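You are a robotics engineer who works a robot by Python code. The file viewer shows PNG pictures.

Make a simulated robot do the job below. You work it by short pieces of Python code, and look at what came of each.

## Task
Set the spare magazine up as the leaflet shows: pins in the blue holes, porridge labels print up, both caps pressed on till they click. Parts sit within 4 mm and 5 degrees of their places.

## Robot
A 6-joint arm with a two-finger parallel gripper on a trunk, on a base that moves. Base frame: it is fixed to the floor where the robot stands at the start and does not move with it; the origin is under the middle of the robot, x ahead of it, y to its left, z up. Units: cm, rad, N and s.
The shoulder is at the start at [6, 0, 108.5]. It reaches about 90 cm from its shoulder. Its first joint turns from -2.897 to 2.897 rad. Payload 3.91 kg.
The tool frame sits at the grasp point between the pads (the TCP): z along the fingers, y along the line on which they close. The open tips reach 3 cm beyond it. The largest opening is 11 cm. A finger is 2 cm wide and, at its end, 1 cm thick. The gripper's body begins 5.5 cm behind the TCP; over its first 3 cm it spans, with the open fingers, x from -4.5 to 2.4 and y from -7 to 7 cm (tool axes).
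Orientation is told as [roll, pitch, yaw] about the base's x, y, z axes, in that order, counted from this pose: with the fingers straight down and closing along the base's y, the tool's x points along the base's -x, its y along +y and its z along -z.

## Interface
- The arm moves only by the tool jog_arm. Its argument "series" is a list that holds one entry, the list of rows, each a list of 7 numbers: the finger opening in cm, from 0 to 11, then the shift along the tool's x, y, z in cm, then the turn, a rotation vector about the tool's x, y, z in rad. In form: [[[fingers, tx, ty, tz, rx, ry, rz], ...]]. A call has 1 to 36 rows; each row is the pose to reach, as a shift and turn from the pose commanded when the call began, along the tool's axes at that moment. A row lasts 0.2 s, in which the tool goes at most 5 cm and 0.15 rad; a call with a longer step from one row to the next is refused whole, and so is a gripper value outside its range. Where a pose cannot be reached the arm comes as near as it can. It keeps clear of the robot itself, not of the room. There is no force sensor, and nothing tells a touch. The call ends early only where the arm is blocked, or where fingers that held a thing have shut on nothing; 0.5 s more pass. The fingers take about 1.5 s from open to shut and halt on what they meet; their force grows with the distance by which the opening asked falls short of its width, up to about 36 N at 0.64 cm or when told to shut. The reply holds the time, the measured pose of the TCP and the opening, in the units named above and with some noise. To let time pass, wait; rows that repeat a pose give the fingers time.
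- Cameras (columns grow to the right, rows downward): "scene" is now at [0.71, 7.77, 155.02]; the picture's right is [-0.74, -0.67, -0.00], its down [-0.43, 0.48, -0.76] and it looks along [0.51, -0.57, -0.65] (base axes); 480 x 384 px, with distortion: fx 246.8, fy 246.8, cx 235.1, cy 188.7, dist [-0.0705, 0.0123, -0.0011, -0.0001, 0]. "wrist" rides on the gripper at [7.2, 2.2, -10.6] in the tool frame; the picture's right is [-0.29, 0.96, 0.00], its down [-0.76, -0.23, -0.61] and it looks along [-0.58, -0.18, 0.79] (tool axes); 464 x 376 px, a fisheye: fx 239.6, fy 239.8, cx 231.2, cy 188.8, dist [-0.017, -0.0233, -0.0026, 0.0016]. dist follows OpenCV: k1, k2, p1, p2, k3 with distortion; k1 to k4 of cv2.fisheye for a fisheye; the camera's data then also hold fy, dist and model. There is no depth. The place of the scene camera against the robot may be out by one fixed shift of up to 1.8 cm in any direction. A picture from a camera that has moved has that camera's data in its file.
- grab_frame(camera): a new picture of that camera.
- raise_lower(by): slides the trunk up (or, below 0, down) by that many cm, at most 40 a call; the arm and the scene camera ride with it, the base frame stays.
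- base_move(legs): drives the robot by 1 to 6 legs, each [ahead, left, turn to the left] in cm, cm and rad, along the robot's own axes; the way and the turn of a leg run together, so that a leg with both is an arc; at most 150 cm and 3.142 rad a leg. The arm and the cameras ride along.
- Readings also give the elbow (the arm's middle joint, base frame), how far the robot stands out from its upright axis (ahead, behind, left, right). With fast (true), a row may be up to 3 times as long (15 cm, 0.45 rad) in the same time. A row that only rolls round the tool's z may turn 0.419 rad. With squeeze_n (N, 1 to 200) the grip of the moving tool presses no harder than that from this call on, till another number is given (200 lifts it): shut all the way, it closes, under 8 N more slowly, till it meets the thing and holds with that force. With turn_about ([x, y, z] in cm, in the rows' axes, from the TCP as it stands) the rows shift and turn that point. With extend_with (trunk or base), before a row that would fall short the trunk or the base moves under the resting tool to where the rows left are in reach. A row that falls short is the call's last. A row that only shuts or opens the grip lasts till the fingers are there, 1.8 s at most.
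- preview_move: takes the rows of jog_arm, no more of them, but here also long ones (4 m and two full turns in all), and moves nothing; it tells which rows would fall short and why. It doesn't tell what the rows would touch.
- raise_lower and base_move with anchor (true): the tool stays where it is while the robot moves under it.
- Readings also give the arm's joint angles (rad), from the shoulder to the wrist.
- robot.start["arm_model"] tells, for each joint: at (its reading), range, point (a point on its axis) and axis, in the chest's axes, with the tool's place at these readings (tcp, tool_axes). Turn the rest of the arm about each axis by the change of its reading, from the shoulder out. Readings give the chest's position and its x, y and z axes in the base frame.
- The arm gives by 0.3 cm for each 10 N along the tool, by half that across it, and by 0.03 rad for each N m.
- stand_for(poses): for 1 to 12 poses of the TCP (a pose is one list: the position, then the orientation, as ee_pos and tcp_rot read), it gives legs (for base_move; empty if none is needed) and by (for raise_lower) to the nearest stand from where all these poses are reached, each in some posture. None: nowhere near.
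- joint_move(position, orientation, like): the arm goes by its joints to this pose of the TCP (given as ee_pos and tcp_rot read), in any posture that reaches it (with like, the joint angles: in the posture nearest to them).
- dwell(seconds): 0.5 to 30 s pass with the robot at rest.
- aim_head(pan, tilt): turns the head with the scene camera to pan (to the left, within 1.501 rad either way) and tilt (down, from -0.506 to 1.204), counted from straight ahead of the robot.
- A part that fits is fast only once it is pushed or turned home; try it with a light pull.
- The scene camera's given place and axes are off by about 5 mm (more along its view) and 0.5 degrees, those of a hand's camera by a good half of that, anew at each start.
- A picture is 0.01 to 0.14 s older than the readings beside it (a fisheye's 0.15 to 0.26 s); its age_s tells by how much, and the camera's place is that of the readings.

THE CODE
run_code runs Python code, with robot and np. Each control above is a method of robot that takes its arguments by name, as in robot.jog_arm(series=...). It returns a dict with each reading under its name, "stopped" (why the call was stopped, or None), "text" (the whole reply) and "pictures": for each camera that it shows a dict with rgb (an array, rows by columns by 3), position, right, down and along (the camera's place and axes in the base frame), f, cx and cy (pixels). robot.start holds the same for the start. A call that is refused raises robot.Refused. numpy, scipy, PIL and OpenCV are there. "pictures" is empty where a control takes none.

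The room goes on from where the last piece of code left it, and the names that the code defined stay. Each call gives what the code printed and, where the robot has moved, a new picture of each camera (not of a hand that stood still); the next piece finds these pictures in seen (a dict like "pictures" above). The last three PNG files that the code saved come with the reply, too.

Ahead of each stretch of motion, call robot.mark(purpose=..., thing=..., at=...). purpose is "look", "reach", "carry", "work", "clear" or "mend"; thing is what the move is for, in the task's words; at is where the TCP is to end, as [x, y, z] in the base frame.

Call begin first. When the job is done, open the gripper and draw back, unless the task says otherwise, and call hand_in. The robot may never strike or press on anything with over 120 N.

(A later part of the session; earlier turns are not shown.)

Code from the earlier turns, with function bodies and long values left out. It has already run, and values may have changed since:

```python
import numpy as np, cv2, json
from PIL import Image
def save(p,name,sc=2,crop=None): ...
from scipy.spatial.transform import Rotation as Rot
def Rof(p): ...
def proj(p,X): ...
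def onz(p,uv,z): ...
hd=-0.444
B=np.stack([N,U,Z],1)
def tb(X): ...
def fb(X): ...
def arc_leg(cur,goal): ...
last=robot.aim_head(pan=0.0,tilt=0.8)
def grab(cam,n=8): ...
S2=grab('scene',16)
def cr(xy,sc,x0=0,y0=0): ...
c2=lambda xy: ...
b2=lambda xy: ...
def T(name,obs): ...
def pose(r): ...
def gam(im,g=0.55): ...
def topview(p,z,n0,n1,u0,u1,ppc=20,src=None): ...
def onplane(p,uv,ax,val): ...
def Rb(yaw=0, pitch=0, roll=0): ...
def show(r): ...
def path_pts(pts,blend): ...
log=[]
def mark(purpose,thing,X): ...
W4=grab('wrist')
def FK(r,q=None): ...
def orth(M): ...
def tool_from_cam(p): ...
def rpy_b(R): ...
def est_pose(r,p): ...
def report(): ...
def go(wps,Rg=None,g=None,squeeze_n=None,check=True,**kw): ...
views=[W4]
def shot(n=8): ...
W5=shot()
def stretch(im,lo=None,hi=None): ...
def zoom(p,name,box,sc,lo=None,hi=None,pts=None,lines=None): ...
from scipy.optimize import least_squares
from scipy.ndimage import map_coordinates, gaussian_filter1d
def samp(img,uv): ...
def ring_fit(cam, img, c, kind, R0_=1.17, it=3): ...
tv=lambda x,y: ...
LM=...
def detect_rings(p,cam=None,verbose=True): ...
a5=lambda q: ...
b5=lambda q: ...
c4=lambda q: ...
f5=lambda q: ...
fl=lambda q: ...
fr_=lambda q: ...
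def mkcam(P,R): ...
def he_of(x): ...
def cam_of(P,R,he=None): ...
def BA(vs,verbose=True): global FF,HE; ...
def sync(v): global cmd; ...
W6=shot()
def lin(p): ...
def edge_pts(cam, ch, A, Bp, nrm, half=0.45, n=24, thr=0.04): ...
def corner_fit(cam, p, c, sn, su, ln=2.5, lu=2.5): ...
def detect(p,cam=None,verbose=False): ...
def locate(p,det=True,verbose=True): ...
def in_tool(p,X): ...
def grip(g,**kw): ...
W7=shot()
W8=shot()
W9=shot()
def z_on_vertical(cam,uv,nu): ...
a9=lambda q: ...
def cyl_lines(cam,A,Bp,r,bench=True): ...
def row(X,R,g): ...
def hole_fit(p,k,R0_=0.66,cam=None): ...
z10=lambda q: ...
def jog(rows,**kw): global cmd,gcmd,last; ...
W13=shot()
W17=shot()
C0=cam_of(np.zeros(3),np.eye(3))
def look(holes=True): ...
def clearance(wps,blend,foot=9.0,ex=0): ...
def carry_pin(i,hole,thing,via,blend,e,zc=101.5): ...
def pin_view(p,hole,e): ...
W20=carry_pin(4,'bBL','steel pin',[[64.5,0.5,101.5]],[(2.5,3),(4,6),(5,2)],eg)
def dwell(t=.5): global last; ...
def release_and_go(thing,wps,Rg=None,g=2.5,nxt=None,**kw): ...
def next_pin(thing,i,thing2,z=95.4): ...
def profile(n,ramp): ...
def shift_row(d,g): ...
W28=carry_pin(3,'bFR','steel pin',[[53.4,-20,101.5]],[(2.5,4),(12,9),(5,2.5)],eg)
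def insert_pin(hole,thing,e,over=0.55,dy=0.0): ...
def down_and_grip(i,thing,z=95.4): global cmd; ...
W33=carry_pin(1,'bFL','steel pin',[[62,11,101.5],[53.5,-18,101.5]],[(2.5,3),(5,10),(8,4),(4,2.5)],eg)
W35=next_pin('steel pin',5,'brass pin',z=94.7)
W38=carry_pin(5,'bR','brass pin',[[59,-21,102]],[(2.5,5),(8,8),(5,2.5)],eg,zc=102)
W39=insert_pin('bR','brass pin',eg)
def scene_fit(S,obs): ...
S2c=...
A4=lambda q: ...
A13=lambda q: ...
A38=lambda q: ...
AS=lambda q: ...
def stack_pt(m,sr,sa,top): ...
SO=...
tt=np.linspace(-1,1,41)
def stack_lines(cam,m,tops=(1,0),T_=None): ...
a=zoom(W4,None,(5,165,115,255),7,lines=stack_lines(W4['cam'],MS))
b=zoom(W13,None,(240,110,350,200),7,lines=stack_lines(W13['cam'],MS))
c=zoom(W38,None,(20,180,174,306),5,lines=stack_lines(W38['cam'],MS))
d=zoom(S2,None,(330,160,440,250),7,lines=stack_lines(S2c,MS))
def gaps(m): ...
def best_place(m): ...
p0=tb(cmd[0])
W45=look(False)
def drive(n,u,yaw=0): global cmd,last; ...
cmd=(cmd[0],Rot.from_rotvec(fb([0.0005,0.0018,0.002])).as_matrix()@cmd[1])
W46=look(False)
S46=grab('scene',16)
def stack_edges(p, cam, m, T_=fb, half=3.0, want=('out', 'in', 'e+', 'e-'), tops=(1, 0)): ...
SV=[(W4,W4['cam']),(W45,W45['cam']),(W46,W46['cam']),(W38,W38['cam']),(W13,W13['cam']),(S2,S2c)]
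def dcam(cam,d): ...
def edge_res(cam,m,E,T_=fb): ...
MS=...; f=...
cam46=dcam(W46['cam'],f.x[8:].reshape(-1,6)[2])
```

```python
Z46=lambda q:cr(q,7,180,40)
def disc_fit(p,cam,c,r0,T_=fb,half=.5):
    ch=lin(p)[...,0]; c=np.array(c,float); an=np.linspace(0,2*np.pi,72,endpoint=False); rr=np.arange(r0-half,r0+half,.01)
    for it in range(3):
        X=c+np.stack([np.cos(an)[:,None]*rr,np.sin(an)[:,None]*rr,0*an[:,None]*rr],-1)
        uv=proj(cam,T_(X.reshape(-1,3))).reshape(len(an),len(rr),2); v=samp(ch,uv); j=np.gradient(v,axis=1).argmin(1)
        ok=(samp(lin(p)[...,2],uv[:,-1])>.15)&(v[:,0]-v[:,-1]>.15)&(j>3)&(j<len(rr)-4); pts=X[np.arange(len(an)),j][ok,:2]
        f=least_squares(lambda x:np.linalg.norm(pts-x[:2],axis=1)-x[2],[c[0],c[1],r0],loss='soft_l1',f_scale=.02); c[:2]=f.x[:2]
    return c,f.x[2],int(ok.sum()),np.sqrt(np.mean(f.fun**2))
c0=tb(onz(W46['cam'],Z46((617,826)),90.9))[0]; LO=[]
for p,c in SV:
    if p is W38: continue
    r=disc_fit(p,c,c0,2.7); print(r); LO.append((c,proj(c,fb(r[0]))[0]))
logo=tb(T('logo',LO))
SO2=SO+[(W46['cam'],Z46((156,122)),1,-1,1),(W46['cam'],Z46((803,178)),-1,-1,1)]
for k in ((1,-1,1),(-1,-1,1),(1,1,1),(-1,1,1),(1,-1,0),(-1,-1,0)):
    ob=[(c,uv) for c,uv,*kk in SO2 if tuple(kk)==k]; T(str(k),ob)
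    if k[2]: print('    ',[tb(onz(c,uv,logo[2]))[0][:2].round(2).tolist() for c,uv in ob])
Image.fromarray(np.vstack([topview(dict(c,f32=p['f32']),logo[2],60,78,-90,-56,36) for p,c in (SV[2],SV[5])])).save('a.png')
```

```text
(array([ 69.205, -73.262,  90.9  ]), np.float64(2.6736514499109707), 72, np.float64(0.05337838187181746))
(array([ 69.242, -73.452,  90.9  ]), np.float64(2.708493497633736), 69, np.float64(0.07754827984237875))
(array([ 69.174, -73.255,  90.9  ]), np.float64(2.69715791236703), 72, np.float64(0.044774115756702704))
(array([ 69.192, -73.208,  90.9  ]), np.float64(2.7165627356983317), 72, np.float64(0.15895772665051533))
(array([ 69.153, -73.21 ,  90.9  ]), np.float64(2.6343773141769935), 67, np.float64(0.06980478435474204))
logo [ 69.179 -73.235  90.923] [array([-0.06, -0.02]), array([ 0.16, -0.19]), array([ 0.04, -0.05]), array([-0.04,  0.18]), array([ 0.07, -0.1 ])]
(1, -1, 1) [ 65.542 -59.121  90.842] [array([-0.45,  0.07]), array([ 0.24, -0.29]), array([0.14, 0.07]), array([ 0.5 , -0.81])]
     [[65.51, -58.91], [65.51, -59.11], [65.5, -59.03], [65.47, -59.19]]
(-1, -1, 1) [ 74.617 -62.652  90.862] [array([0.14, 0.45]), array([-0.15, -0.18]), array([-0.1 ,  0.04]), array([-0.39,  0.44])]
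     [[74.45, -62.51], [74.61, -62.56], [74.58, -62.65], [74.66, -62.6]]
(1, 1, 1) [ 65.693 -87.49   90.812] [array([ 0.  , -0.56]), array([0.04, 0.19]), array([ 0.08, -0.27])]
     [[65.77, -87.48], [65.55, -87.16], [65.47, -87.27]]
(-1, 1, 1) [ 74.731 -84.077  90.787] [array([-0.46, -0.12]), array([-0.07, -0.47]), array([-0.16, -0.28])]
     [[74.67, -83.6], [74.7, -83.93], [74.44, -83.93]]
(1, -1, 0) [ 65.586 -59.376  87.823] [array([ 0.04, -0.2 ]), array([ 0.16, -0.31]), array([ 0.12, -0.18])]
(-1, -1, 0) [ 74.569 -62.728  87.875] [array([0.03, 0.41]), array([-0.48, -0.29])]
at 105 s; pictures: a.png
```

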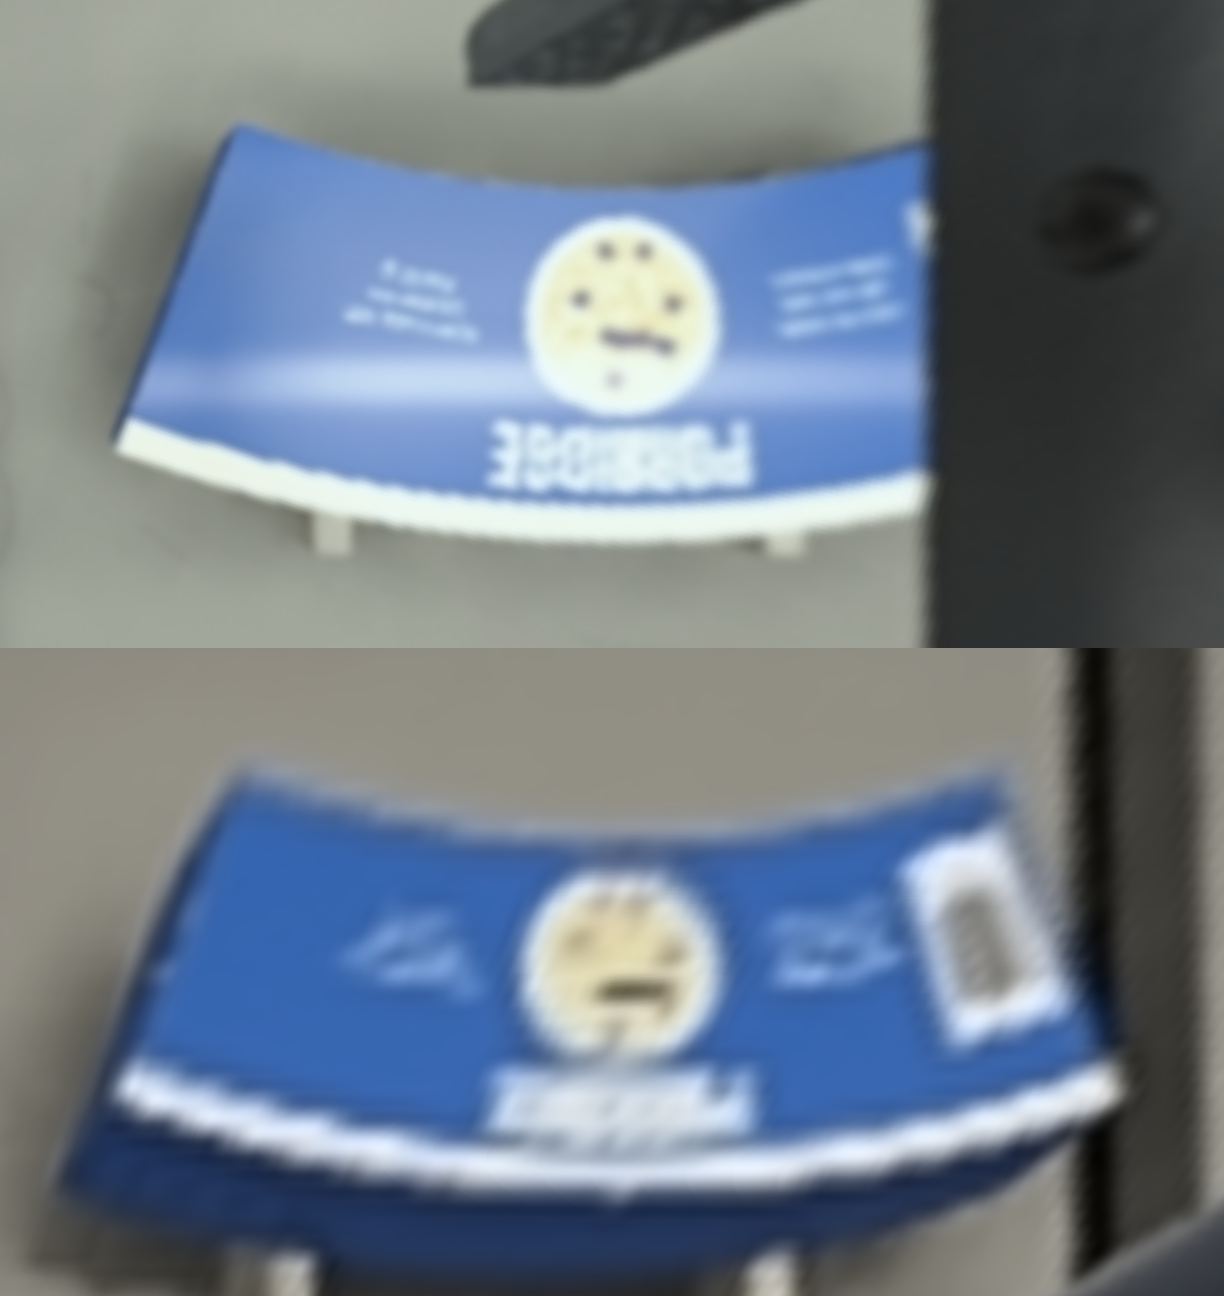

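```python
MS=np.array([67.85,-73.26,np.pi+.002,35.05,9.62,0.357,90.88,87.88]); print(best_place(MS))
cmd=((W46['est'][0]+W46['prior'][0])/2,Rot.from_rotvec(Rot.from_matrix(W46['est'][1]@cmd[1].T).as_rotvec()*.6).as_matrix()@cmd[1])
tg=np.array([MS[0],MS[1],91.0]); mark('reach','porridge labels',tg)
go([tg+[0,0,8],tg],Rb(-np.pi/2+.002),vmax=2.8,blend=[(6,3)],ramp=2)
W47=look(False)
r=disc_fit(W47,W47['cam'],logo,2.7); print(r)
zoom(W47,'a.png',(0,0,464,300),3,lines=stack_lines(W47['cam'],MS,(1,)))
```

```text
(array([ 59.786, -34.149,   0.001]), array([0.17 , 0.168, 0.141, 0.139, 0.079, 0.079]))
10 rows
t 107.4 tcp(n,u,z) [ 67.975 -73.342  90.9  ] rpy [0.006, 0.0, -1.567] grip 10.81 q [0.597, 1.054, 0.0, 0.976, 0.005, 1.105, 0.969] base [ 12.87  -40.022] -0.001 chest z 108.43 stopped None
cmd   [ 67.85 -73.26  91.  ] [   -0.      0.  -1568.8]
read  [ 67.975 -73.342  90.9  ] [    6.     0. -1567.]
fk    [ 67.846 -73.235  90.882] [    6.7     0.4 -1568.4]
cam   [ 68.029 -73.246  90.936] [    7.2    -1.6 -1567.5]
Traceback (most recent call last):
  File "code54", line 6, in <module>
    W47=look(False)
  File "code33", line 7, in look
    p=shot(); locate(p,verbose=False)
              ~~~~~~^^^^^^^^^^^^^^^^^
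  File "code19", line 38, in locate
    ks=[k for k in p['obs'] if k in LM]; L=fb([LM[k] for k in ks]); uv=np.array([p['obs'][k][0] for k in ks]); sg=np.array([p['obs'][k][1] for k in ks])
                                           ~~^^^^^^^^^^^^^^^^^^^^^
  File "code3", line 6, in fb
    def fb(X): return np.array(X)@B.T
                      ~~~~~~~~~~~^~~~
ValueError: matmul: Input operand 1 has a mismatch in its core dimension 0, with gufunc signature (n?,k),(k,m?)->(n?,m?) (size 3 is different from 0)
at 107 s; pictures: scene, wrist
```

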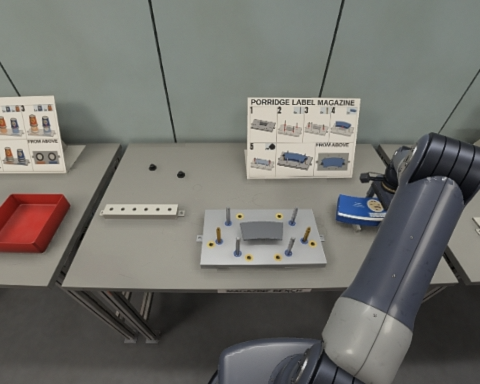

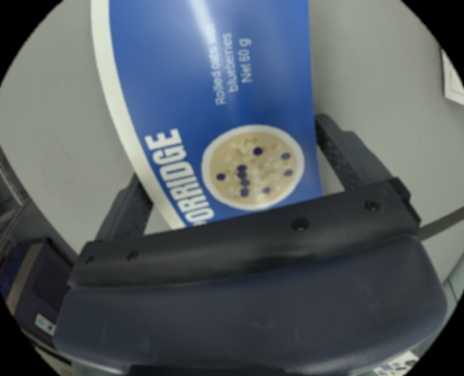

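```python
W47=views[-1]; W47['est']=W47['prior']; W47['cam']=cam_of(*W47['est'])
def disc_fit(p,cam,c,r0,T_=fb,half=.5):
    ch=lin(p)[...,0]; c=np.array(c,float); an=np.linspace(0,2*np.pi,72,endpoint=False); rr=np.arange(r0-half,r0+half,.01)
    for it in range(3):
        X=c+np.stack([np.cos(an)[:,None]*rr,np.sin(an)[:,None]*rr,0*an[:,None]*rr],-1)
        uv=proj(cam,T_(X.reshape(-1,3))).reshape(len(an),len(rr),2); v=samp(ch,uv); j=np.gradient(v,axis=1).argmin(1)
        ok=(v[:,0]-v[:,-1]>.1)&(j>3)&(j<len(rr)-4); pts=X[np.arange(len(an)),j][ok,:2]
        f=least_squares(lambda x:(np.linalg.norm((pts-x[:2])/x[2:],axis=1)-1)*r0,[c[0],c[1],r0,r0],loss='soft_l1',f_scale=.02); c[:2]=f.x[:2]
    return c,f.x[2:],int(ok.sum()),np.sqrt(np.mean(f.fun**2))
for v in (W46,W47):
    print(disc_fit(v,v['cam'],[69.18,-73.25,90.88],2.7))
    E=stack_edges(v,v['cam'],MS,half=5,want=('out','in'),tops=(1,))
    for nm in ('out','in'):
        P_=tb(onz(v['cam'],[e[3] for e in E if e[5]==nm],90.88))[:,:2]
        f=least_squares(lambda x:np.linalg.norm(P_-x[:2],axis=1)-x[2],[103,-73.2,35],loss='soft_l1',f_scale=.02); print(nm,len(P_),f.x,f.x[0]-f.x[2],np.std(f.fun))
Image.fromarray(np.vstack([topview(dict(v['cam'],f32=v['f32']),90.88,61,76,-80,-58,55) for v in (W46,W47)])).save('b.png')
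zoom(W47,'a.png',(0,0,464,300),3,lines=stack_lines(W47['cam'],MS,(1,)))
```

```text
(array([ 69.179, -73.267,  90.88 ]), array([2.734, 2.656]), 72, np.float64(0.03731503465710308))
out 38 [102.876 -73.214  39.906] 62.96929203619889 0.012670889707981099
in 37 [102.742 -73.281  30.03 ] 72.71211621155734 0.012585596731902245
(array([ 69.138, -73.342,  90.88 ]), array([2.748, 2.644]), 67, np.float64(0.03198950692269246))
out 20 [102.612 -73.272  39.706] 62.90624241874402 0.004644926063786068
in 20 [102.895 -73.25   30.199] 72.69529737188827 0.007346887572590801
at 107 s; pictures: b.png, a.png
```

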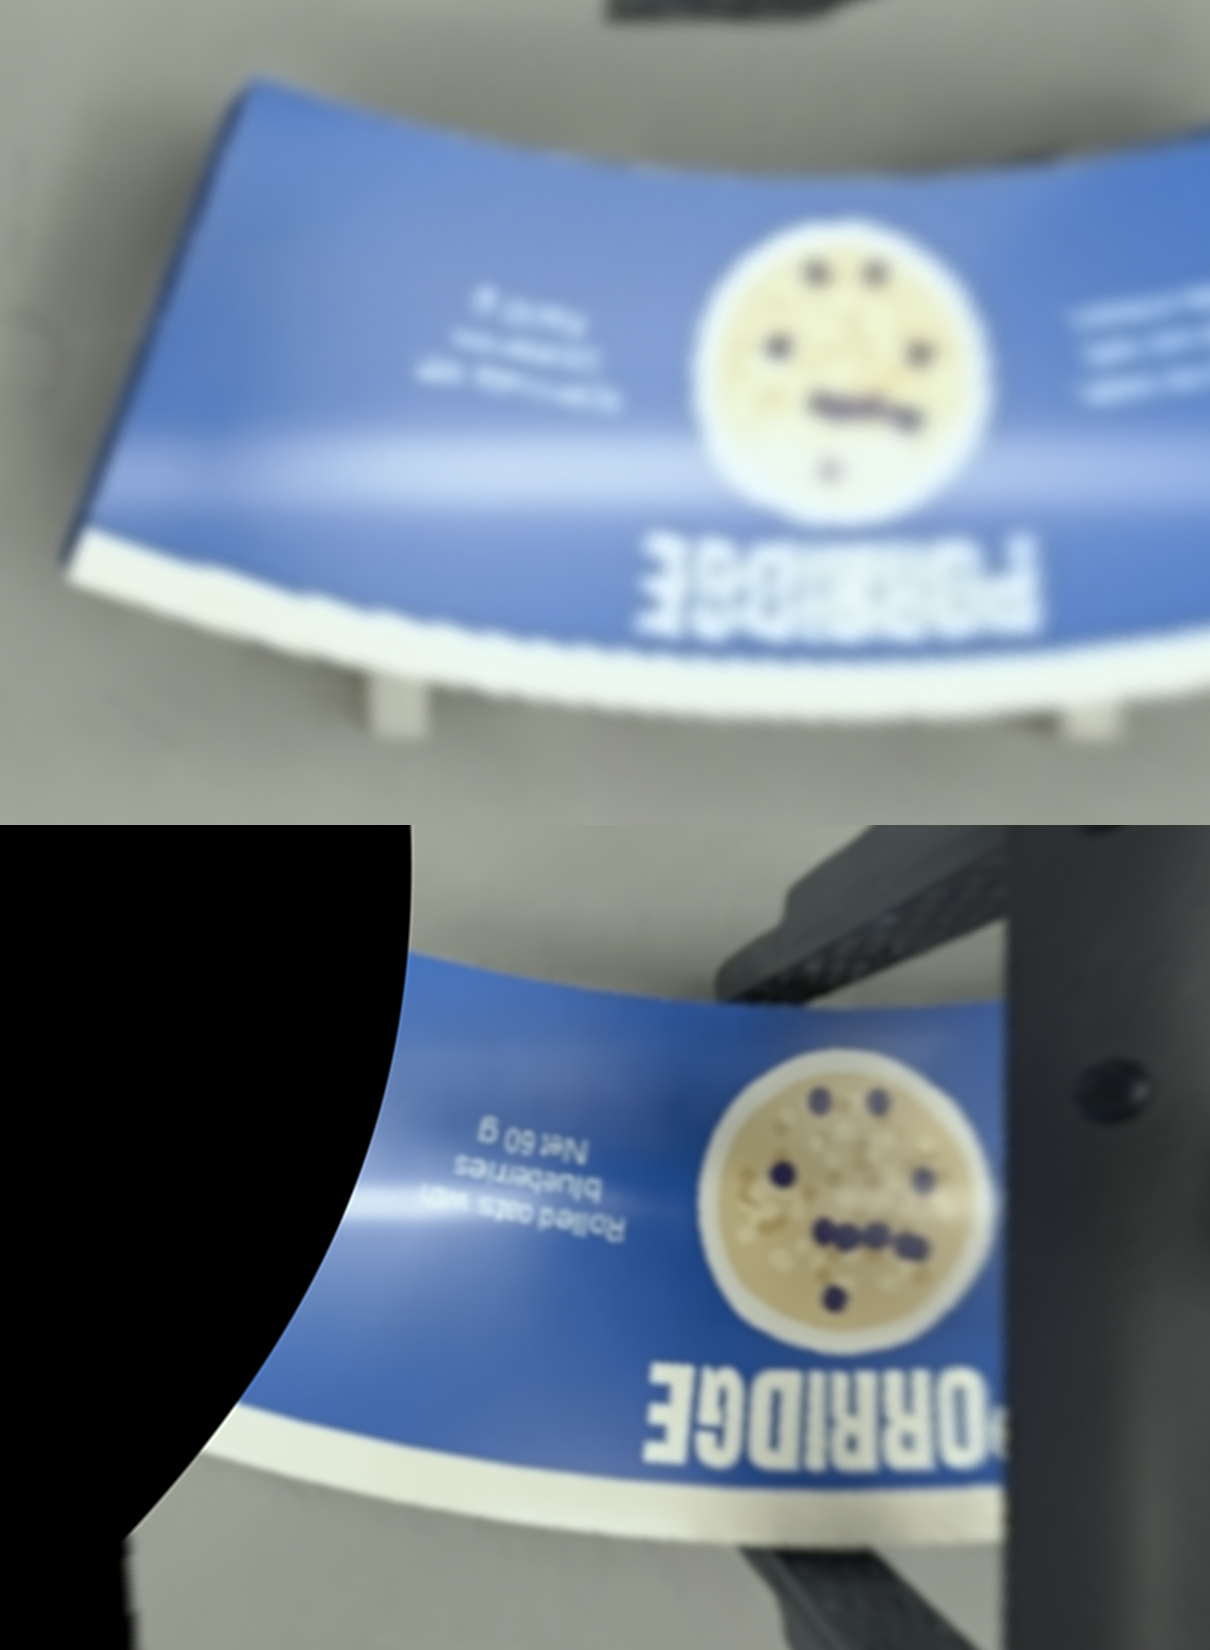

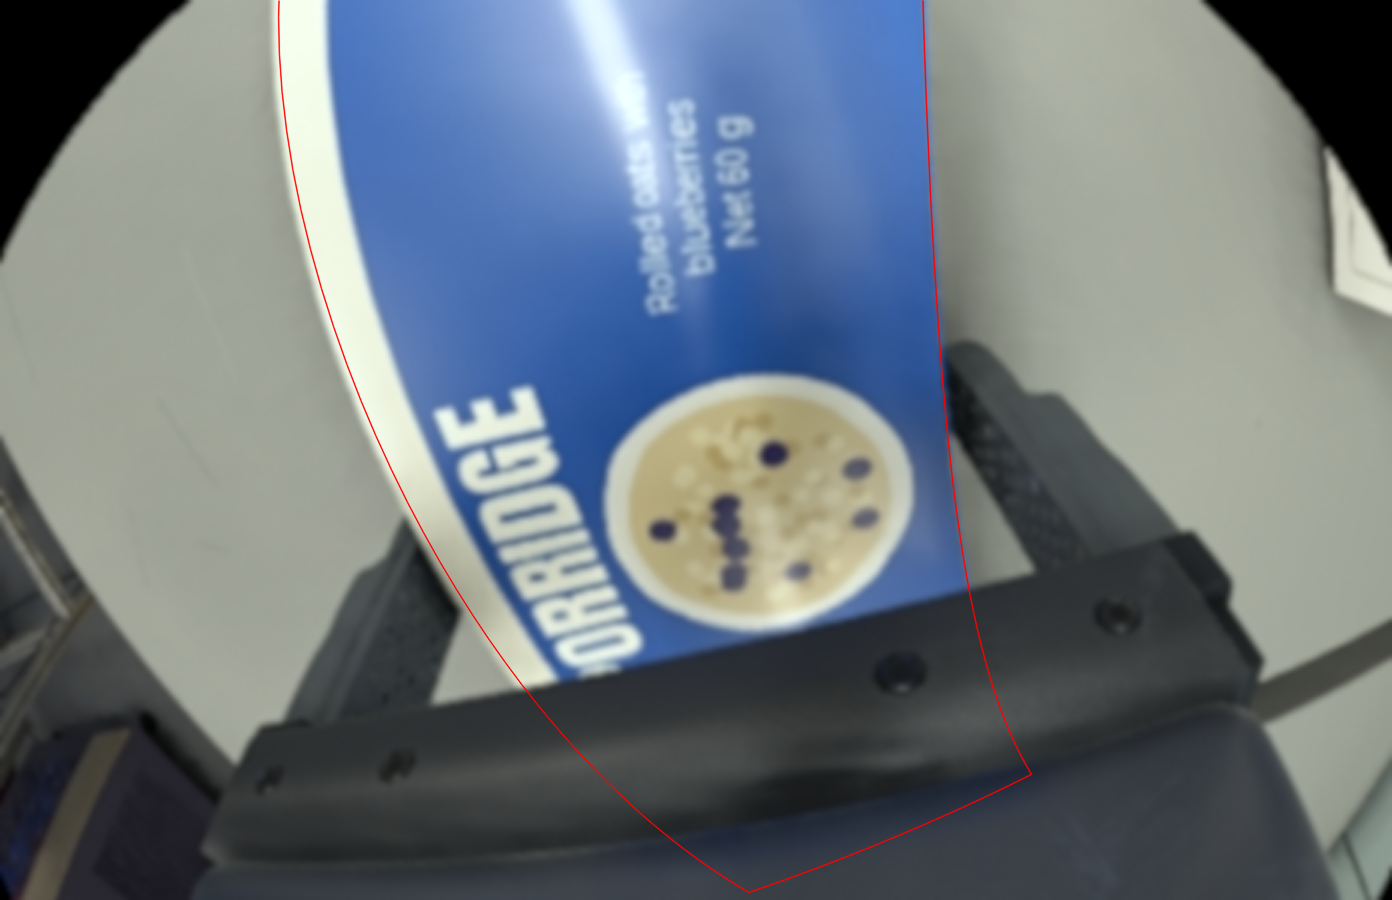

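```python
d=shift_row([-.1,-.04,0],10.6); jog([d,[0]+d[1:]])
W48=shot(); W48['prior']=W48['est']=est_pose(W48['r'],W48); W48['cam']=cam_of(*W48['est'])
# stack frame: origin mid-width on the top face, x toward the bulge, z up
So=fb([67.80,-73.34,90.88]); Sr=B@Rot.from_rotvec([0,0,np.pi+0.002]).as_matrix()
M0=np.array([0,0,0,34.95,9.76,0.357,0,-3.0])
from scipy.ndimage import gaussian_filter
gx,gy=np.meshgrid(np.arange(-6.5,5.5,.06),np.arange(-8,2.4,.06)); rr_=np.hypot(gx+34.95,gy); mk=(rr_>30.4)&(rr_<39.5)
SP=np.stack([gx[mk],gy[mk],0*gx[mk]],1); uv=proj(W47['cam'],So+SP@Sr.T); SP=SP[(uv[:,1]>10)]
def feat(p,s1):
    g=np.log(p['f32'][...,0]+20); return gaussian_filter(g,s1)-gaussian_filter(g,s1*2.5)
ST=(W47['est'][1].T@(So-W47['est'][0]),W47['est'][1].T@Sr); ST47=ST
uv47=proj(C0,ST47[0]+SP@ST47[1].T)
def track(p):
    x=np.zeros(6); ap=lambda x:(ST47[0]+x[:3],Rot.from_rotvec(x[3:]).as_matrix()@ST47[1])
    for s1 in (3,1.0):
        ref=map_coordinates(feat(W47,s1),uv47.T[::-1],order=1); F=feat(p,s1)
        def res(x):
            o,R=ap(x); return map_coordinates(F,proj(C0,o+SP@R.T).T[::-1],order=1,mode='nearest')-ref
        f=least_squares(res,x,x_scale=[.1]*3+[.01]*3,loss='soft_l1',f_scale=.02,diff_step=None); x=f.x
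    o,R=ap(x); print('stack in tool',o,'moved',x[:3],x[3:]*1000,'rms',np.std(f.fun).round(4),np.std(ref).round(4)); return o,R
print(ST47); ST=track(W48)
```

```text
t 108.6 tcp(n,u,z) [ 67.834 -73.232  90.94 ] rpy [-0.002, 0.001, -1.57] grip 9.73 q [0.597, 1.056, 0.0, 0.97, 0.0, 1.115, 0.97] base [ 12.879 -40.018] 0.001 chest z 108.43 stopped None
cmd   [ 67.75 -73.3   91.  ] [   -0.      0.  -1568.8]
read  [ 67.834 -73.232  90.94 ] [   -2.     1. -1570.]
fk    [ 67.788 -73.291  90.946] [   -0.7    -0.  -1567.1]
cam   [ 67.941 -73.331  90.97 ] [   -2.6    -0.6 -1568.7]
(array([-0.065, -0.15 ,  0.025]), array([[ 0.001, -1.   , -0.   ],
       [-1.   , -0.001,  0.007],
       [-0.007,  0.   , -1.   ]]))
stack in tool [ 0.058 -0.031  0.036] moved [0.123 0.119 0.011] [-9.818 -0.177  0.043] rms 0.0063 0.072
at 109 s; pictures: scene, wrist
```

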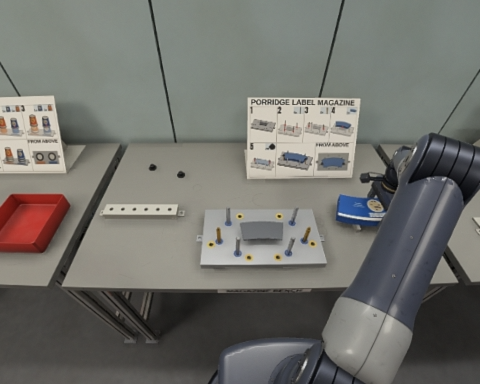

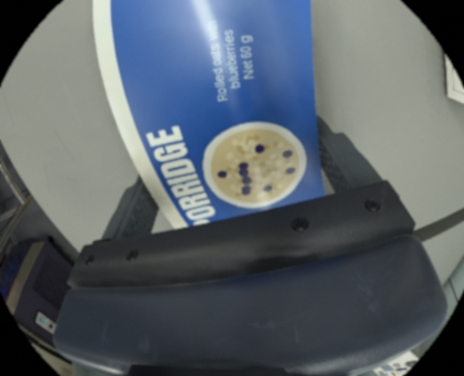

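```python
cmd=(W48['est'][0].copy(),cmd[1])
place=best_place(np.r_[0,0,0,M0[3:]]); print(place); pl=place[0]
mark('carry','porridge labels',[pl[0],pl[1],94.5])
go([tb(cmd[0])+[0,0,6]],vmax=2,ramp=2)
W49=shot(); ST=track(W49)
```

```text
(array([ 59.783, -34.149,   0.001]), array([0.106, 0.104, 0.065, 0.063, 0.113, 0.113]))
7 rows
t 110.7 tcp(n,u,z) [ 67.811 -73.299  96.99 ] rpy [0.0, 0.001, -1.568] grip 9.73 q [0.599, 0.967, 0.0, 0.942, 0.0, 1.23, 0.969] base [ 12.879 -40.018] -0.001 chest z 108.43 stopped None
cmd   [ 67.855 -73.285  96.952] [   -0.      0.  -1568.8]
read  [ 67.811 -73.299  96.99 ] [    0.     1. -1568.]
fk    [ 67.692 -73.367  97.02 ] [    0.8    -1.  -1568.1]
cam   [ 67.781 -73.283  96.881] [   -0.      1.2 -1568.1]
stack in tool [ 0.058 -0.031  0.037] moved [0.124 0.119 0.012] [-9.559 -0.79   0.014] rms 0.0068 0.072
at 111 s; pictures: scene, wrist
```

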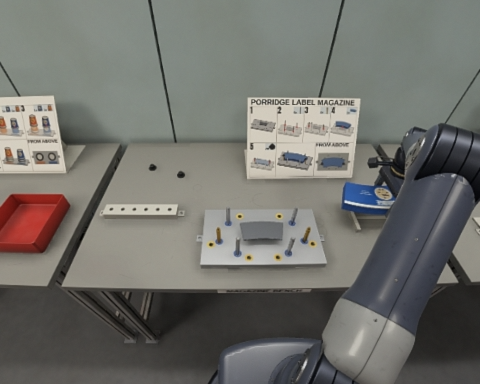

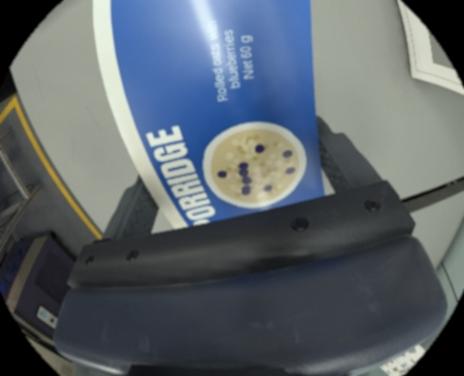

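```python
def tool_for_stack(ztop):
    Rs=B@Rot.from_rotvec([0,0,pl[2]]).as_matrix(); R=Rs@ST[1].T; return tb(fb([pl[0],pl[1],ztop])-R@ST[0]),R
tg,Rg=tool_for_stack(100.6); print(tg,rpy_b(Rg))
p0=tb(cmd[0]); out,sl=path_pts([cmd[0],fb([p0[0],p0[1],103.5]),fb([tg[0],tg[1],103.5]),fb(tg)],[(5,6),(4,2.2)])
rv=Rot.from_matrix(cmd[1].T@Rg).as_rotvec()
if rv[2]>0: rv=rv*(1-2*np.pi/np.linalg.norm(rv))
n=31; fp=profile(n,3); fr=np.r_[profile(n-2,4),1,1]
rows=[[0.,*map(float,cmd[1].T@(np.array([np.interp(a*sl[-1],sl,out[:,k]) for k in range(3)])-cmd[0])),*map(float,rv*b)] for a,b in zip(fp,fr)]
print(rv,np.diff(fr).max()*np.linalg.norm(rv)); t=robot.preview_move(series=[rows])['text']; print(t); assert 'every row is in reach' in t
jog(rows)
W50=shot(); ST=track(W50); S50=grab('scene',8); save(W50,'a.png',3)
locate(W50)
```

```text
[ 59.751 -34.091 100.637] [-0.003  0.     1.573]
[ 0.001 -0.005 -3.142] 0.13176852141910453
every row is in reach
t 118.0 tcp(n,u,z) [ 59.77  -34.069 100.41 ] rpy [-0.001, 0.001, 1.575] grip 9.73 q [-0.147, 0.492, 0.0, 1.656, 0.0, 0.99, -1.429] base [ 12.879 -40.018] -0.001 chest z 108.48 stopped None
cmd   [ 59.751 -34.091 100.637] [  -2.9    0.4 1573.4]
read  [ 59.77  -34.069 100.41 ] [  -1.    1. 1575.]
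fk    [ 59.842 -33.922 100.595] [  -2.5    0.1 1576. ]
cam   [ 59.793 -34.13  100.554] [  -1.4   -0.2 1574.4]
stack in tool [ 0.063 -0.03   0.034] moved [0.128 0.12  0.009] [-9.67  -1.403  0.004] rms 0.0133 0.072
Traceback (most recent call last):
  File "code58", line 13, in <module>
    locate(W50)
    ~~~~~~^^^^^
  File "code19", line 38, in locate
    ks=[k for k in p['obs'] if k in LM]; L=fb([LM[k] for k in ks]); uv=np.array([p['obs'][k][0] for k in ks]); sg=np.array([p['obs'][k][1] for k in ks])
                                           ~~^^^^^^^^^^^^^^^^^^^^^
  File "code3", line 6, in fb
    def fb(X): return np.array(X)@B.T
                      ~~~~~~~~~~~^~~~
ValueError: matmul: Input operand 1 has a mismatch in its core dimension 0, with gufunc signature (n?,k),(k,m?)->(n?,m?) (size 3 is different from 0)
at 118 s; pictures: scene, wrist, a.png
```

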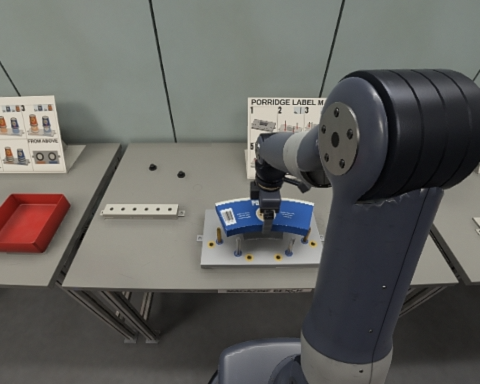

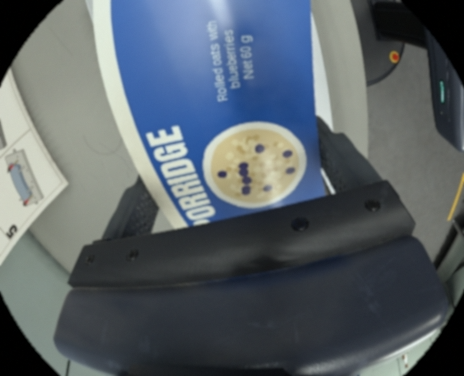

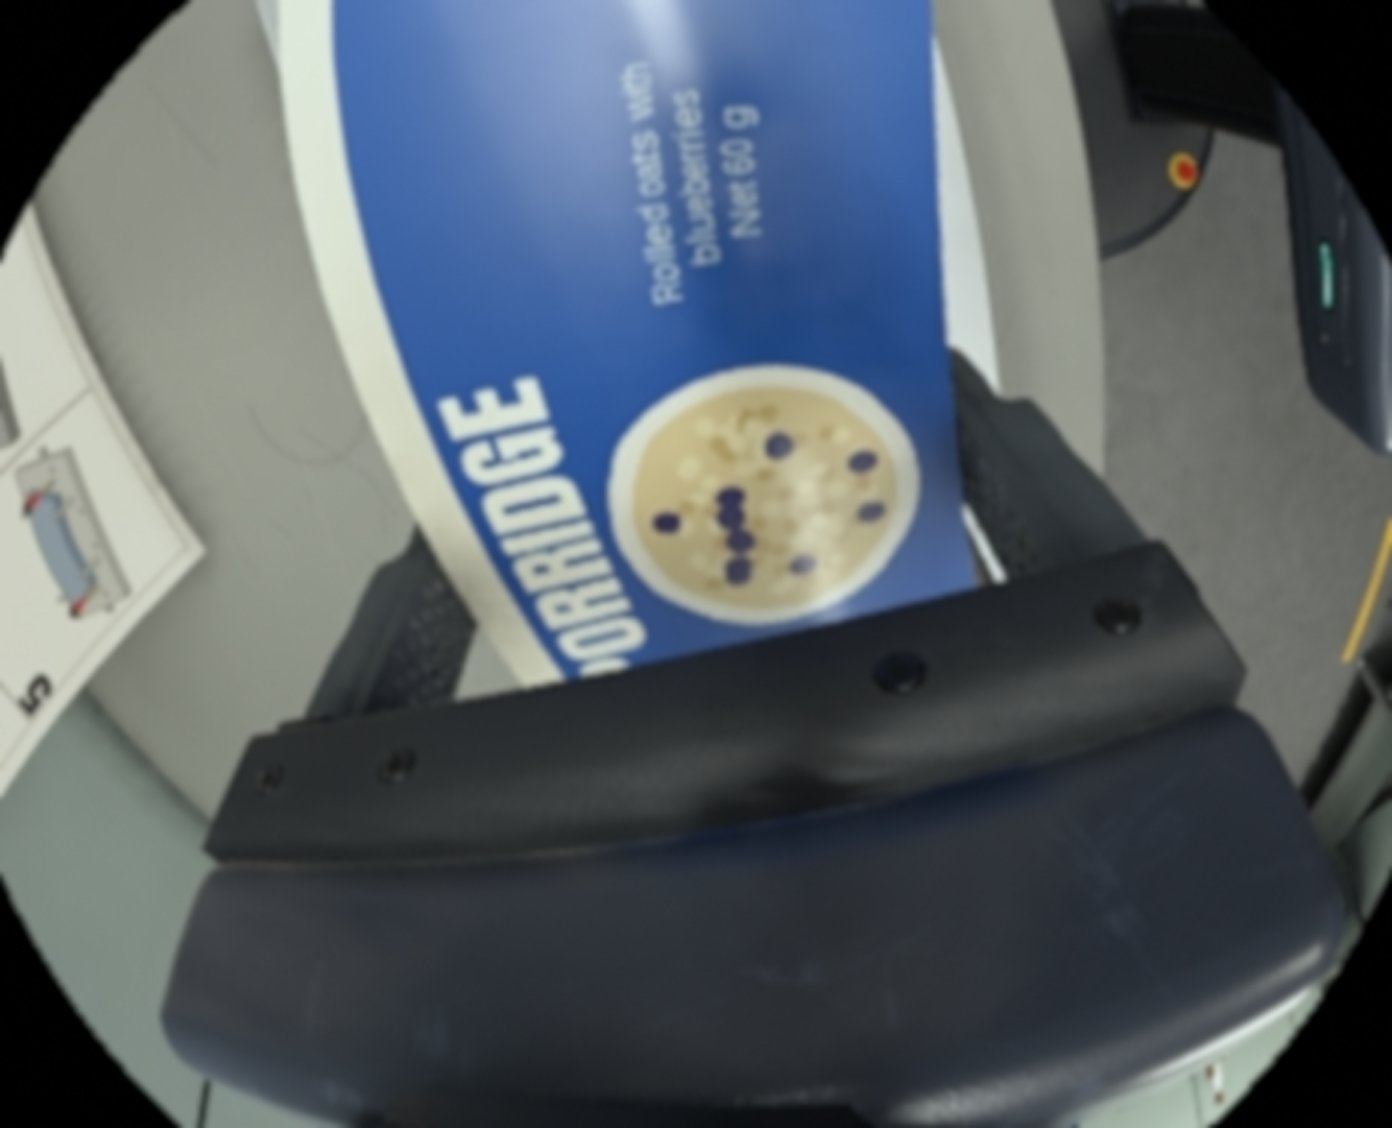

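```python
W50['est']=W50['prior']; W50['cam']=cam_of(*W50['est']); print(tb(W50['est'][0]),rpy_b(W50['est'][1]))
zp=LM['bL'][2]
for v in (W50,W4,W45,W28,W33):
    e=edge_pts(v['cam'],lin(v).mean(2),[49.86,-39.5,zp],[49.86,-31.5,zp],[-1,0,0]); e2=edge_pts(v['cam'],lin(v).mean(2),[69.78,-42.5,zp],[69.78,-45,zp],[1,0,0],thr=.02,half=.35)
    print(len(e),np.median(e[:,0]) if len(e) else None,np.polyfit(e[:,1],e[:,0],1)[0] if len(e)>3 else None,len(e2),np.median(e2[:,0]) if len(e2) else None)
def flat(v,box,ppc=30,z=86.2):
    t=topview(dict(v['cam'],f32=v['f32']),z,*box,ppc).astype(np.float32).mean(2); return t-gaussian_filter(t,20)
box=(72,94,-46,-22)
Image.fromarray(np.vstack([np.hstack([stretch(flat(v,box),-10,10) for v in pr]) for pr in ((W50,W9),(W20,W5))])).save('a.png')
zoom(S50,'b.png',(190,185,330,280),10)
```

```text
[ 59.801 -34.041 100.52 ] [-0.002  0.     1.575]
24 50.0 -0.0002625000000004625 0 None
24 49.86 -0.0012749999999993734 8 69.78
24 49.839999999999996 -0.0016250000000003414 24 69.82000000000001
24 49.85 -0.002399999999999492 0 None
24 49.839999999999996 -0.00030000000000026365 0 None
at 118 s; pictures: a.png, b.png
```

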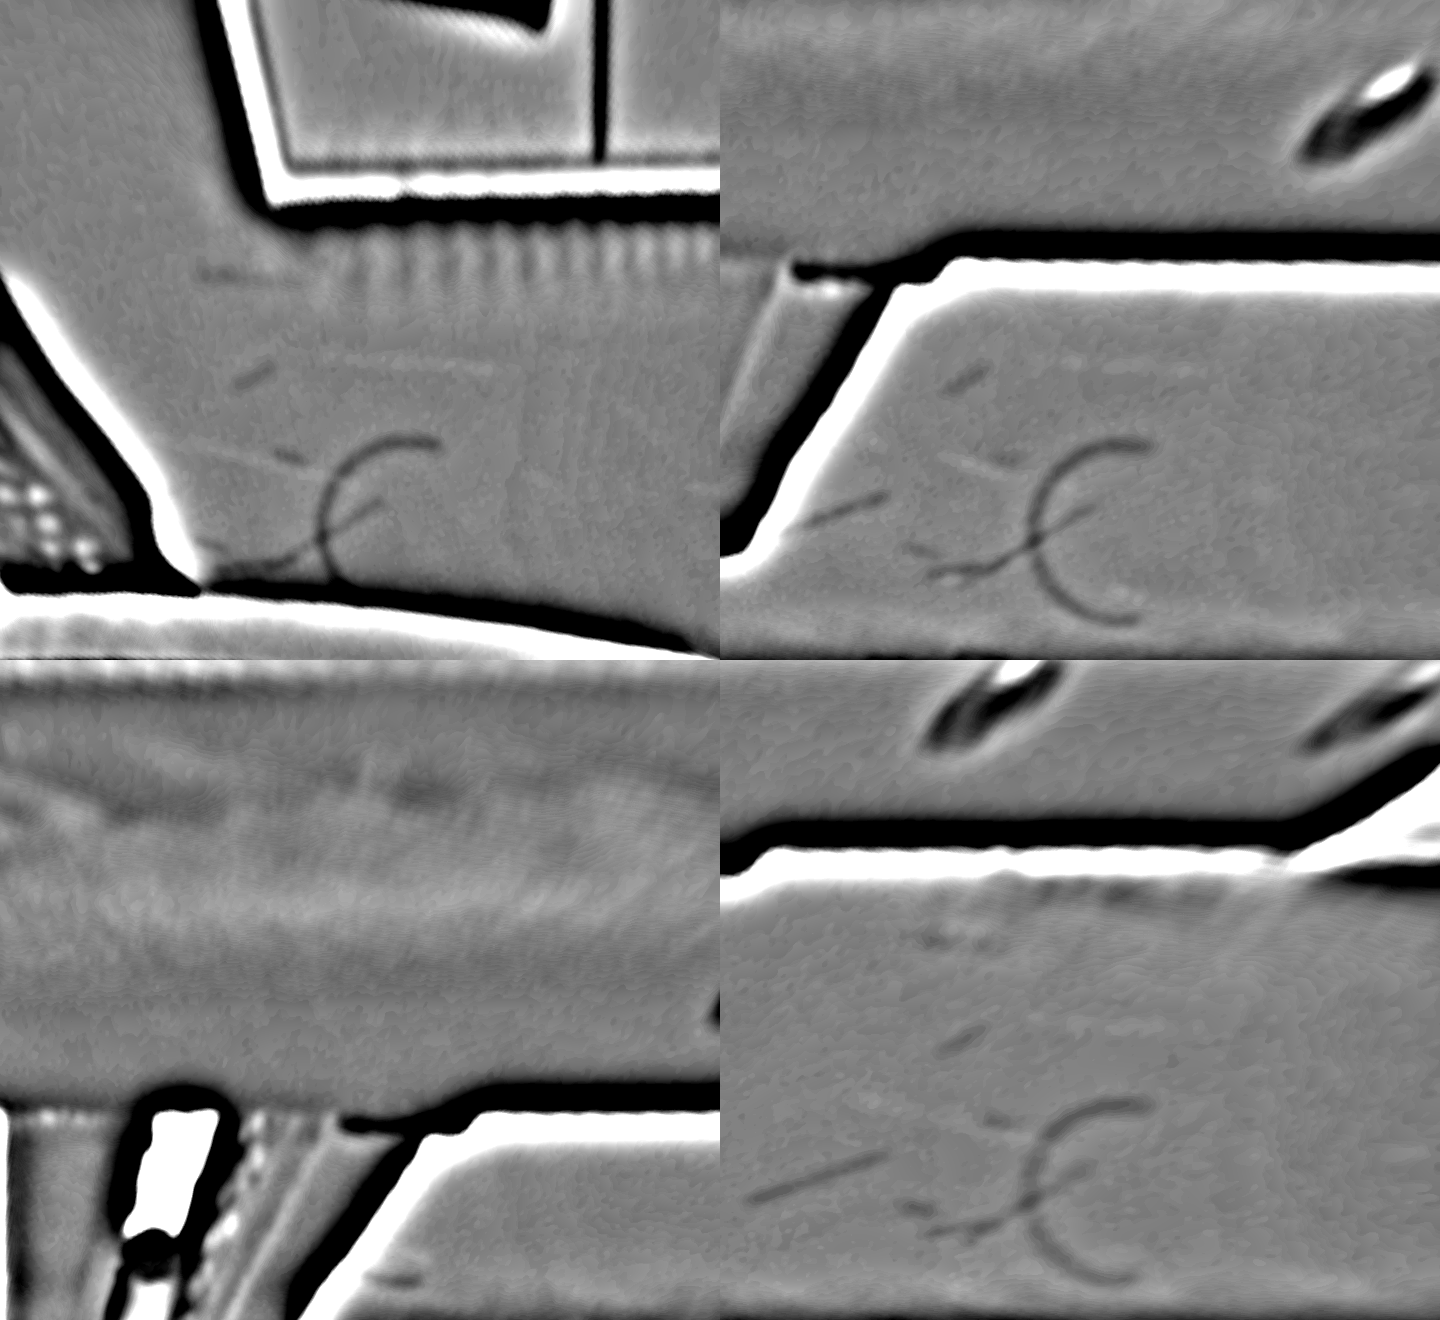

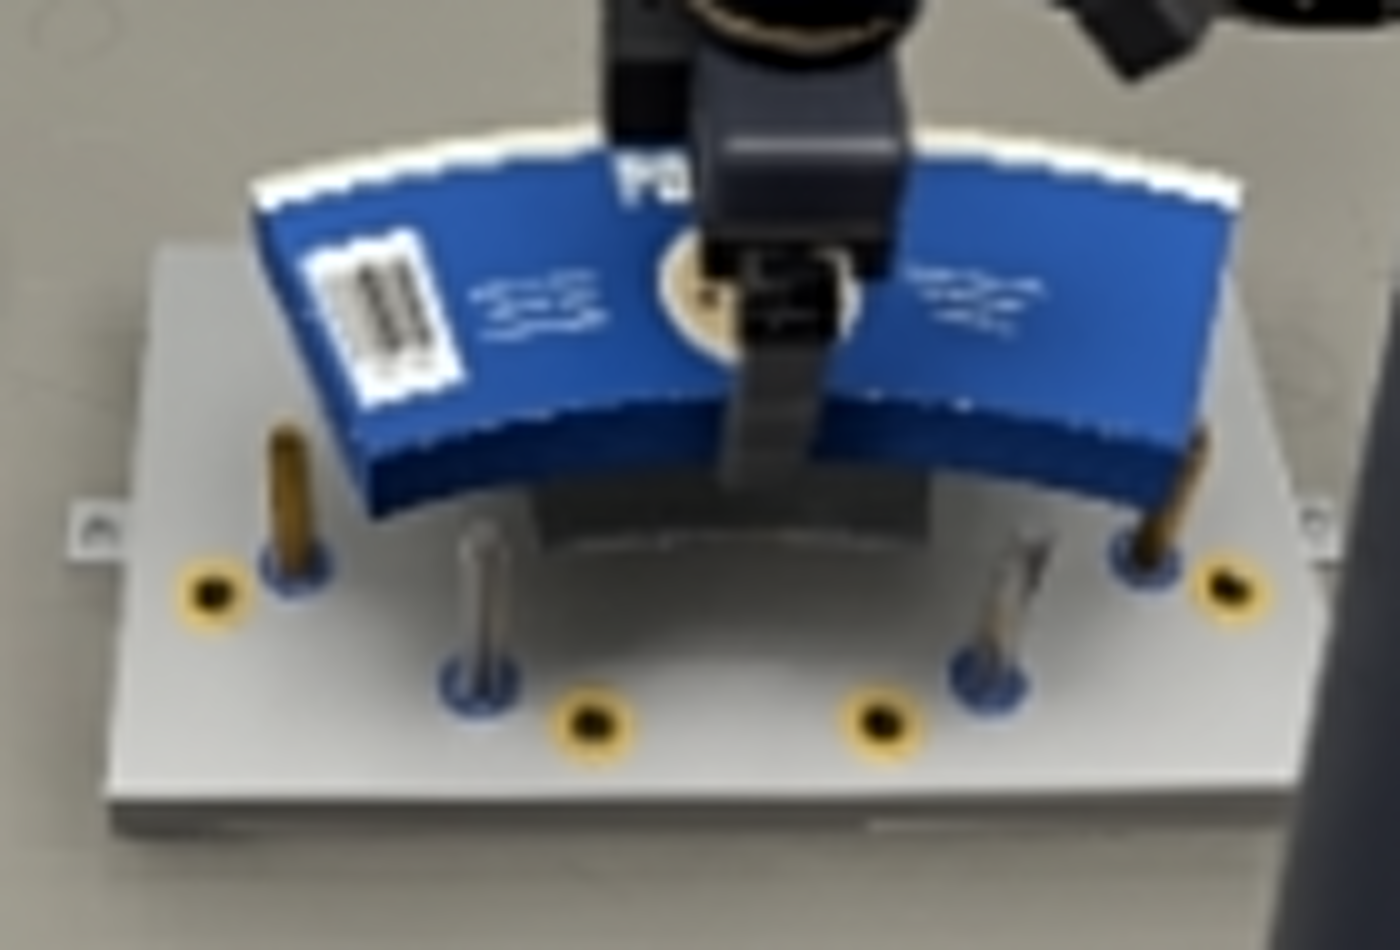

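```python
def stain(v,z,cam=None,box=(75.2,80.4,-37,-31.2),ref=None):
    cam=cam or v['cam']; ppc=40
    def F(v,cam,b):
        ns=np.arange(b[1],b[0],-1/ppc); us=np.arange(b[3],b[2],-1/ppc); uu,nn=np.meshgrid(us,ns)
        uv=proj(cam,fb(np.stack([nn,uu,0*nn+z],-1).reshape(-1,3))).reshape(nn.shape+(2,)); t=samp(v['f32'].mean(2),uv)
        return np.clip(gaussian_filter(t,3)-gaussian_filter(t,12),-4,2).astype(np.float32)
    a=F(W50,W50['cam0'],box); b=F(v,cam,(box[0]-.75,box[1]+.75,box[2]-.75,box[3]+.75))
    r=cv2.matchTemplate(b,a,cv2.TM_CCOEFF_NORMED); j=np.unravel_index(r.argmax(),r.shape)
    c=np.array([77.8-(j[0]-30)/ppc,-33.8-(j[1]-30)/ppc,z]); return c,r.max(),proj(cam,fb(c))[0]
W50['cam0']=cam_of(*W50['prior']); ob=[]
for nm,v in (('W4',W4),('W5',W5),('W6',W6),('W7',W7),('W8',W8),('W9',W9),('W17',W17),('W35',W35),('W38',W38),('W39',W39)):
    c,sc,uv=stain(v,85.9); print(nm,c,round(float(sc),2),tb(v['cam']['position']))
    if sc>.6: ob.append((v['cam'],uv))
LM['stain']=tb(T('stain',ob))
W50['obs']={'stain':(proj(W50['cam0'],fb([77.8,-33.8,85.9]))[0],.3)}
def front_edge(v,cam):
    return proj(cam,fb(edge_pts(cam,lin(v).mean(2),[49.86,-39.5,zp],[49.86,-31.5,zp],[-1,0,0])))
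def locate2(v):
    fe=front_edge(v,cam_of(*v['prior']))
    ap=lambda d:(v['prior'][0]+d[:3],Rot.from_rotvec(d[3:]).as_matrix()@v['prior'][1])
    def res(d):
        c=cam_of(*ap(d)); X=tb(onz(c,fe,zp))
        return np.r_[(X[:,0]-49.85+.0013*(X[:,1]+35.5))/.04,(proj(c,fb(LM['stain']))[0]-v['obs']['stain'][0])/.25,d[:3]/.08,d[3:]/.001]
    f=least_squares(res,np.zeros(6),x_scale=[.1]*3+[.001]*3); v['est']=ap(f.x); v['cam']=cam_of(*v['est'])
    print('vis',tb(v['est'][0]),rpy_b(v['est'][1])*1000,f.fun[-8:])
locate2(W50)
def stack_world(v):
    o=tb(v['est'][0]+v['est'][1]@ST[0]); R=B.T@v['est'][1]@ST[1]; e=Rot.from_matrix(R).as_euler('xyz'); print('stack',o,e*1000,'goal',pl); return o,e
stack_world(W50)
z50=lambda q:cr(q,10,190,185)
S50c=scene_fit(S50,[('yL',z50((213,594))),('yR',z50((1229,587))),('yFL',z50((593,724))),('yFR',z50((882,722))),('cFL',z50((104,798))),('cBL',z50((158,244))),('bFL',z50((480,685))),('bFR',z50((988,681)))])
print(tb(onz(S50c,[z50((248,186)),z50((1245,185)),z50((362,457)),z50((1190,447))],100.5)),tb(onz(S50c,[z50((371,520))],97.5)))
```

```text
W4 [ 78.55 -33.05  85.9 ] 0.37 [ 52.221 -29.653 115.364]
W5 [ 77.575 -33.825  85.9  ] 0.86 [ 63.078  -1.308 112.67 ]
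W6 [ 77.625 -33.875  85.9  ] 0.84 [ 62.89   -1.98  105.956]
W7 [ 77.675 -33.95   85.9  ] 0.84 [ 62.9    -2.017 106.044]
W8 [ 77.6   -33.825  85.9  ] 0.86 [ 62.915  -1.939 110.494]
W9 [ 77.625 -33.825  85.9  ] 0.93 [ 60.971 -14.287 112.479]
W17 [ 77.6  -33.85  85.9 ] 0.77 [ 62.78    6.135 111.378]
W35 [ 77.625 -33.85   85.9  ] 0.81 [ 62.888   2.068 111.348]
W38 [ 77.975 -33.05   85.9  ] 0.16 [ 50.605 -44.967 108.312]
W39 [ 78.475 -33.9    85.9  ] 0.19 [ 50.536 -45.    105.189]
stain [ 77.566 -33.748  85.981] [array([0.04, 0.17]), array([-0.,  0.]), array([ 0.06, -0.28]), array([-0.05,  0.09]), array([ 0.06, -0.07]), array([-0.02,  0.07]), array([-0.07, -0.04])]
vis [ 59.661 -33.98  100.519] [  -1.219    0.163 1575.341] [ 0.478  0.11  -1.266  1.437 -0.015  0.314  0.305  0.219]
stack [ 59.691 -34.043 100.484] [0.822 1.81  3.392] goal [ 59.783 -34.149   0.001]
[ 0.646 -1.019 -1.249] [ 0.001  0.005 -0.005] 0.37761997994584817
[[ 62.136 -20.295 100.5  ]
 [ 62.018 -48.29  100.5  ]
 [ 53.068 -23.655 100.5  ]
 [ 53.197 -44.867 100.5  ]] [[ 53.127 -23.814  97.5  ]]
at 118 s; pictures: none, as the robot has not moved
```

```python
box=(72,84,-40,-26)
ims=[stretch(flat(v,box,50,85.98),-10,10) for v in (W50,W4,W9,W45)]
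for im in ims: im[:,::50]=255; im[::50,:]=255
Image.fromarray(np.vstack([np.hstack(ims[:2]),np.hstack(ims[2:])])).save('a.png')
def dark_centre(S,uv,r=2.6):
    g=S['f32'][...,:2].mean(2); uv=np.array(uv,float)
    for it in range(6):
        yy,xx=np.mgrid[-r:r+.01:.1,-r:r+.01:.1]; m=xx**2+yy**2<r*r; P_=np.stack([xx[m]+uv[0],yy[m]+uv[1]],1); v=samp(g,P_)
        wv=np.clip((v.min()+np.percentile(v,85))/2+10-v,0,None); uv=(P_*wv[:,None]).sum(0)/wv.sum()
    return uv
S50=grab('scene',16)
ob=[(k,dark_centre(S50,proj(S50c,fb(LM[k]))[0])) for k in ('yL','yR','yFL','yFR','h1','h2','h3','h4','h5','h6')]
S50c=scene_fit(S50,ob+[('cFL',z50((104,798))),('cBL',z50((158,244)))])
ob=[(k,dark_centre(S46,proj(S50c,fb(LM[k]))[0])) for k in ('yL','yR','yFL','yFR','yBL','yBR','h1','h2','h3','h4','h5','h6')]
S46c=scene_fit(S46,ob)
o,e=stack_world(W50); Mn=np.r_[o[:2],e[2],M0[3:6],o[2],o[2]-3]
print(tb(onz(S50c,[z50((248,186)),z50((1245,185)),z50((362,457)),z50((1190,447))],100.48)))
L=stack_lines(S50c,Mn)
for k,zt_ in (('bFL',96.5),('bFR',96.5),('bL',94.6),('bR',94.6)): L+=cyl_lines(S50c,LM[k],[*LM[k][:2],zt_],.6)
zoom(S50,'b.png',(208,192,322,262),13,lines=L)
L=[]
for k,zt_ in (('bFL',96.5),('bFR',96.5),('bBL',96.5),('bBR',96.5),('bL',94.6),('bR',94.6)): L+=cyl_lines(S46c,LM[k],[*LM[k][:2],zt_],.6)
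zoom(S46,'c.png',(208,192,322,262),13,lines=L)
```

```text
[ 0.716 -0.708 -1.199] [-0.003  0.009 -0.006] 0.44407010154111504
[ 0.346 -0.903 -1.54 ] [-0.005  0.002 -0.004] 0.1365632782468964
stack [ 59.691 -34.043 100.484] [0.822 1.81  3.392] goal [ 59.783 -34.149   0.001]
[[ 62.136 -20.268 100.48 ]
 [ 62.106 -48.316 100.48 ]
 [ 53.085 -23.619 100.48 ]
 [ 53.265 -44.875 100.48 ]]
at 118 s; pictures: a.png, b.png, c.png
```

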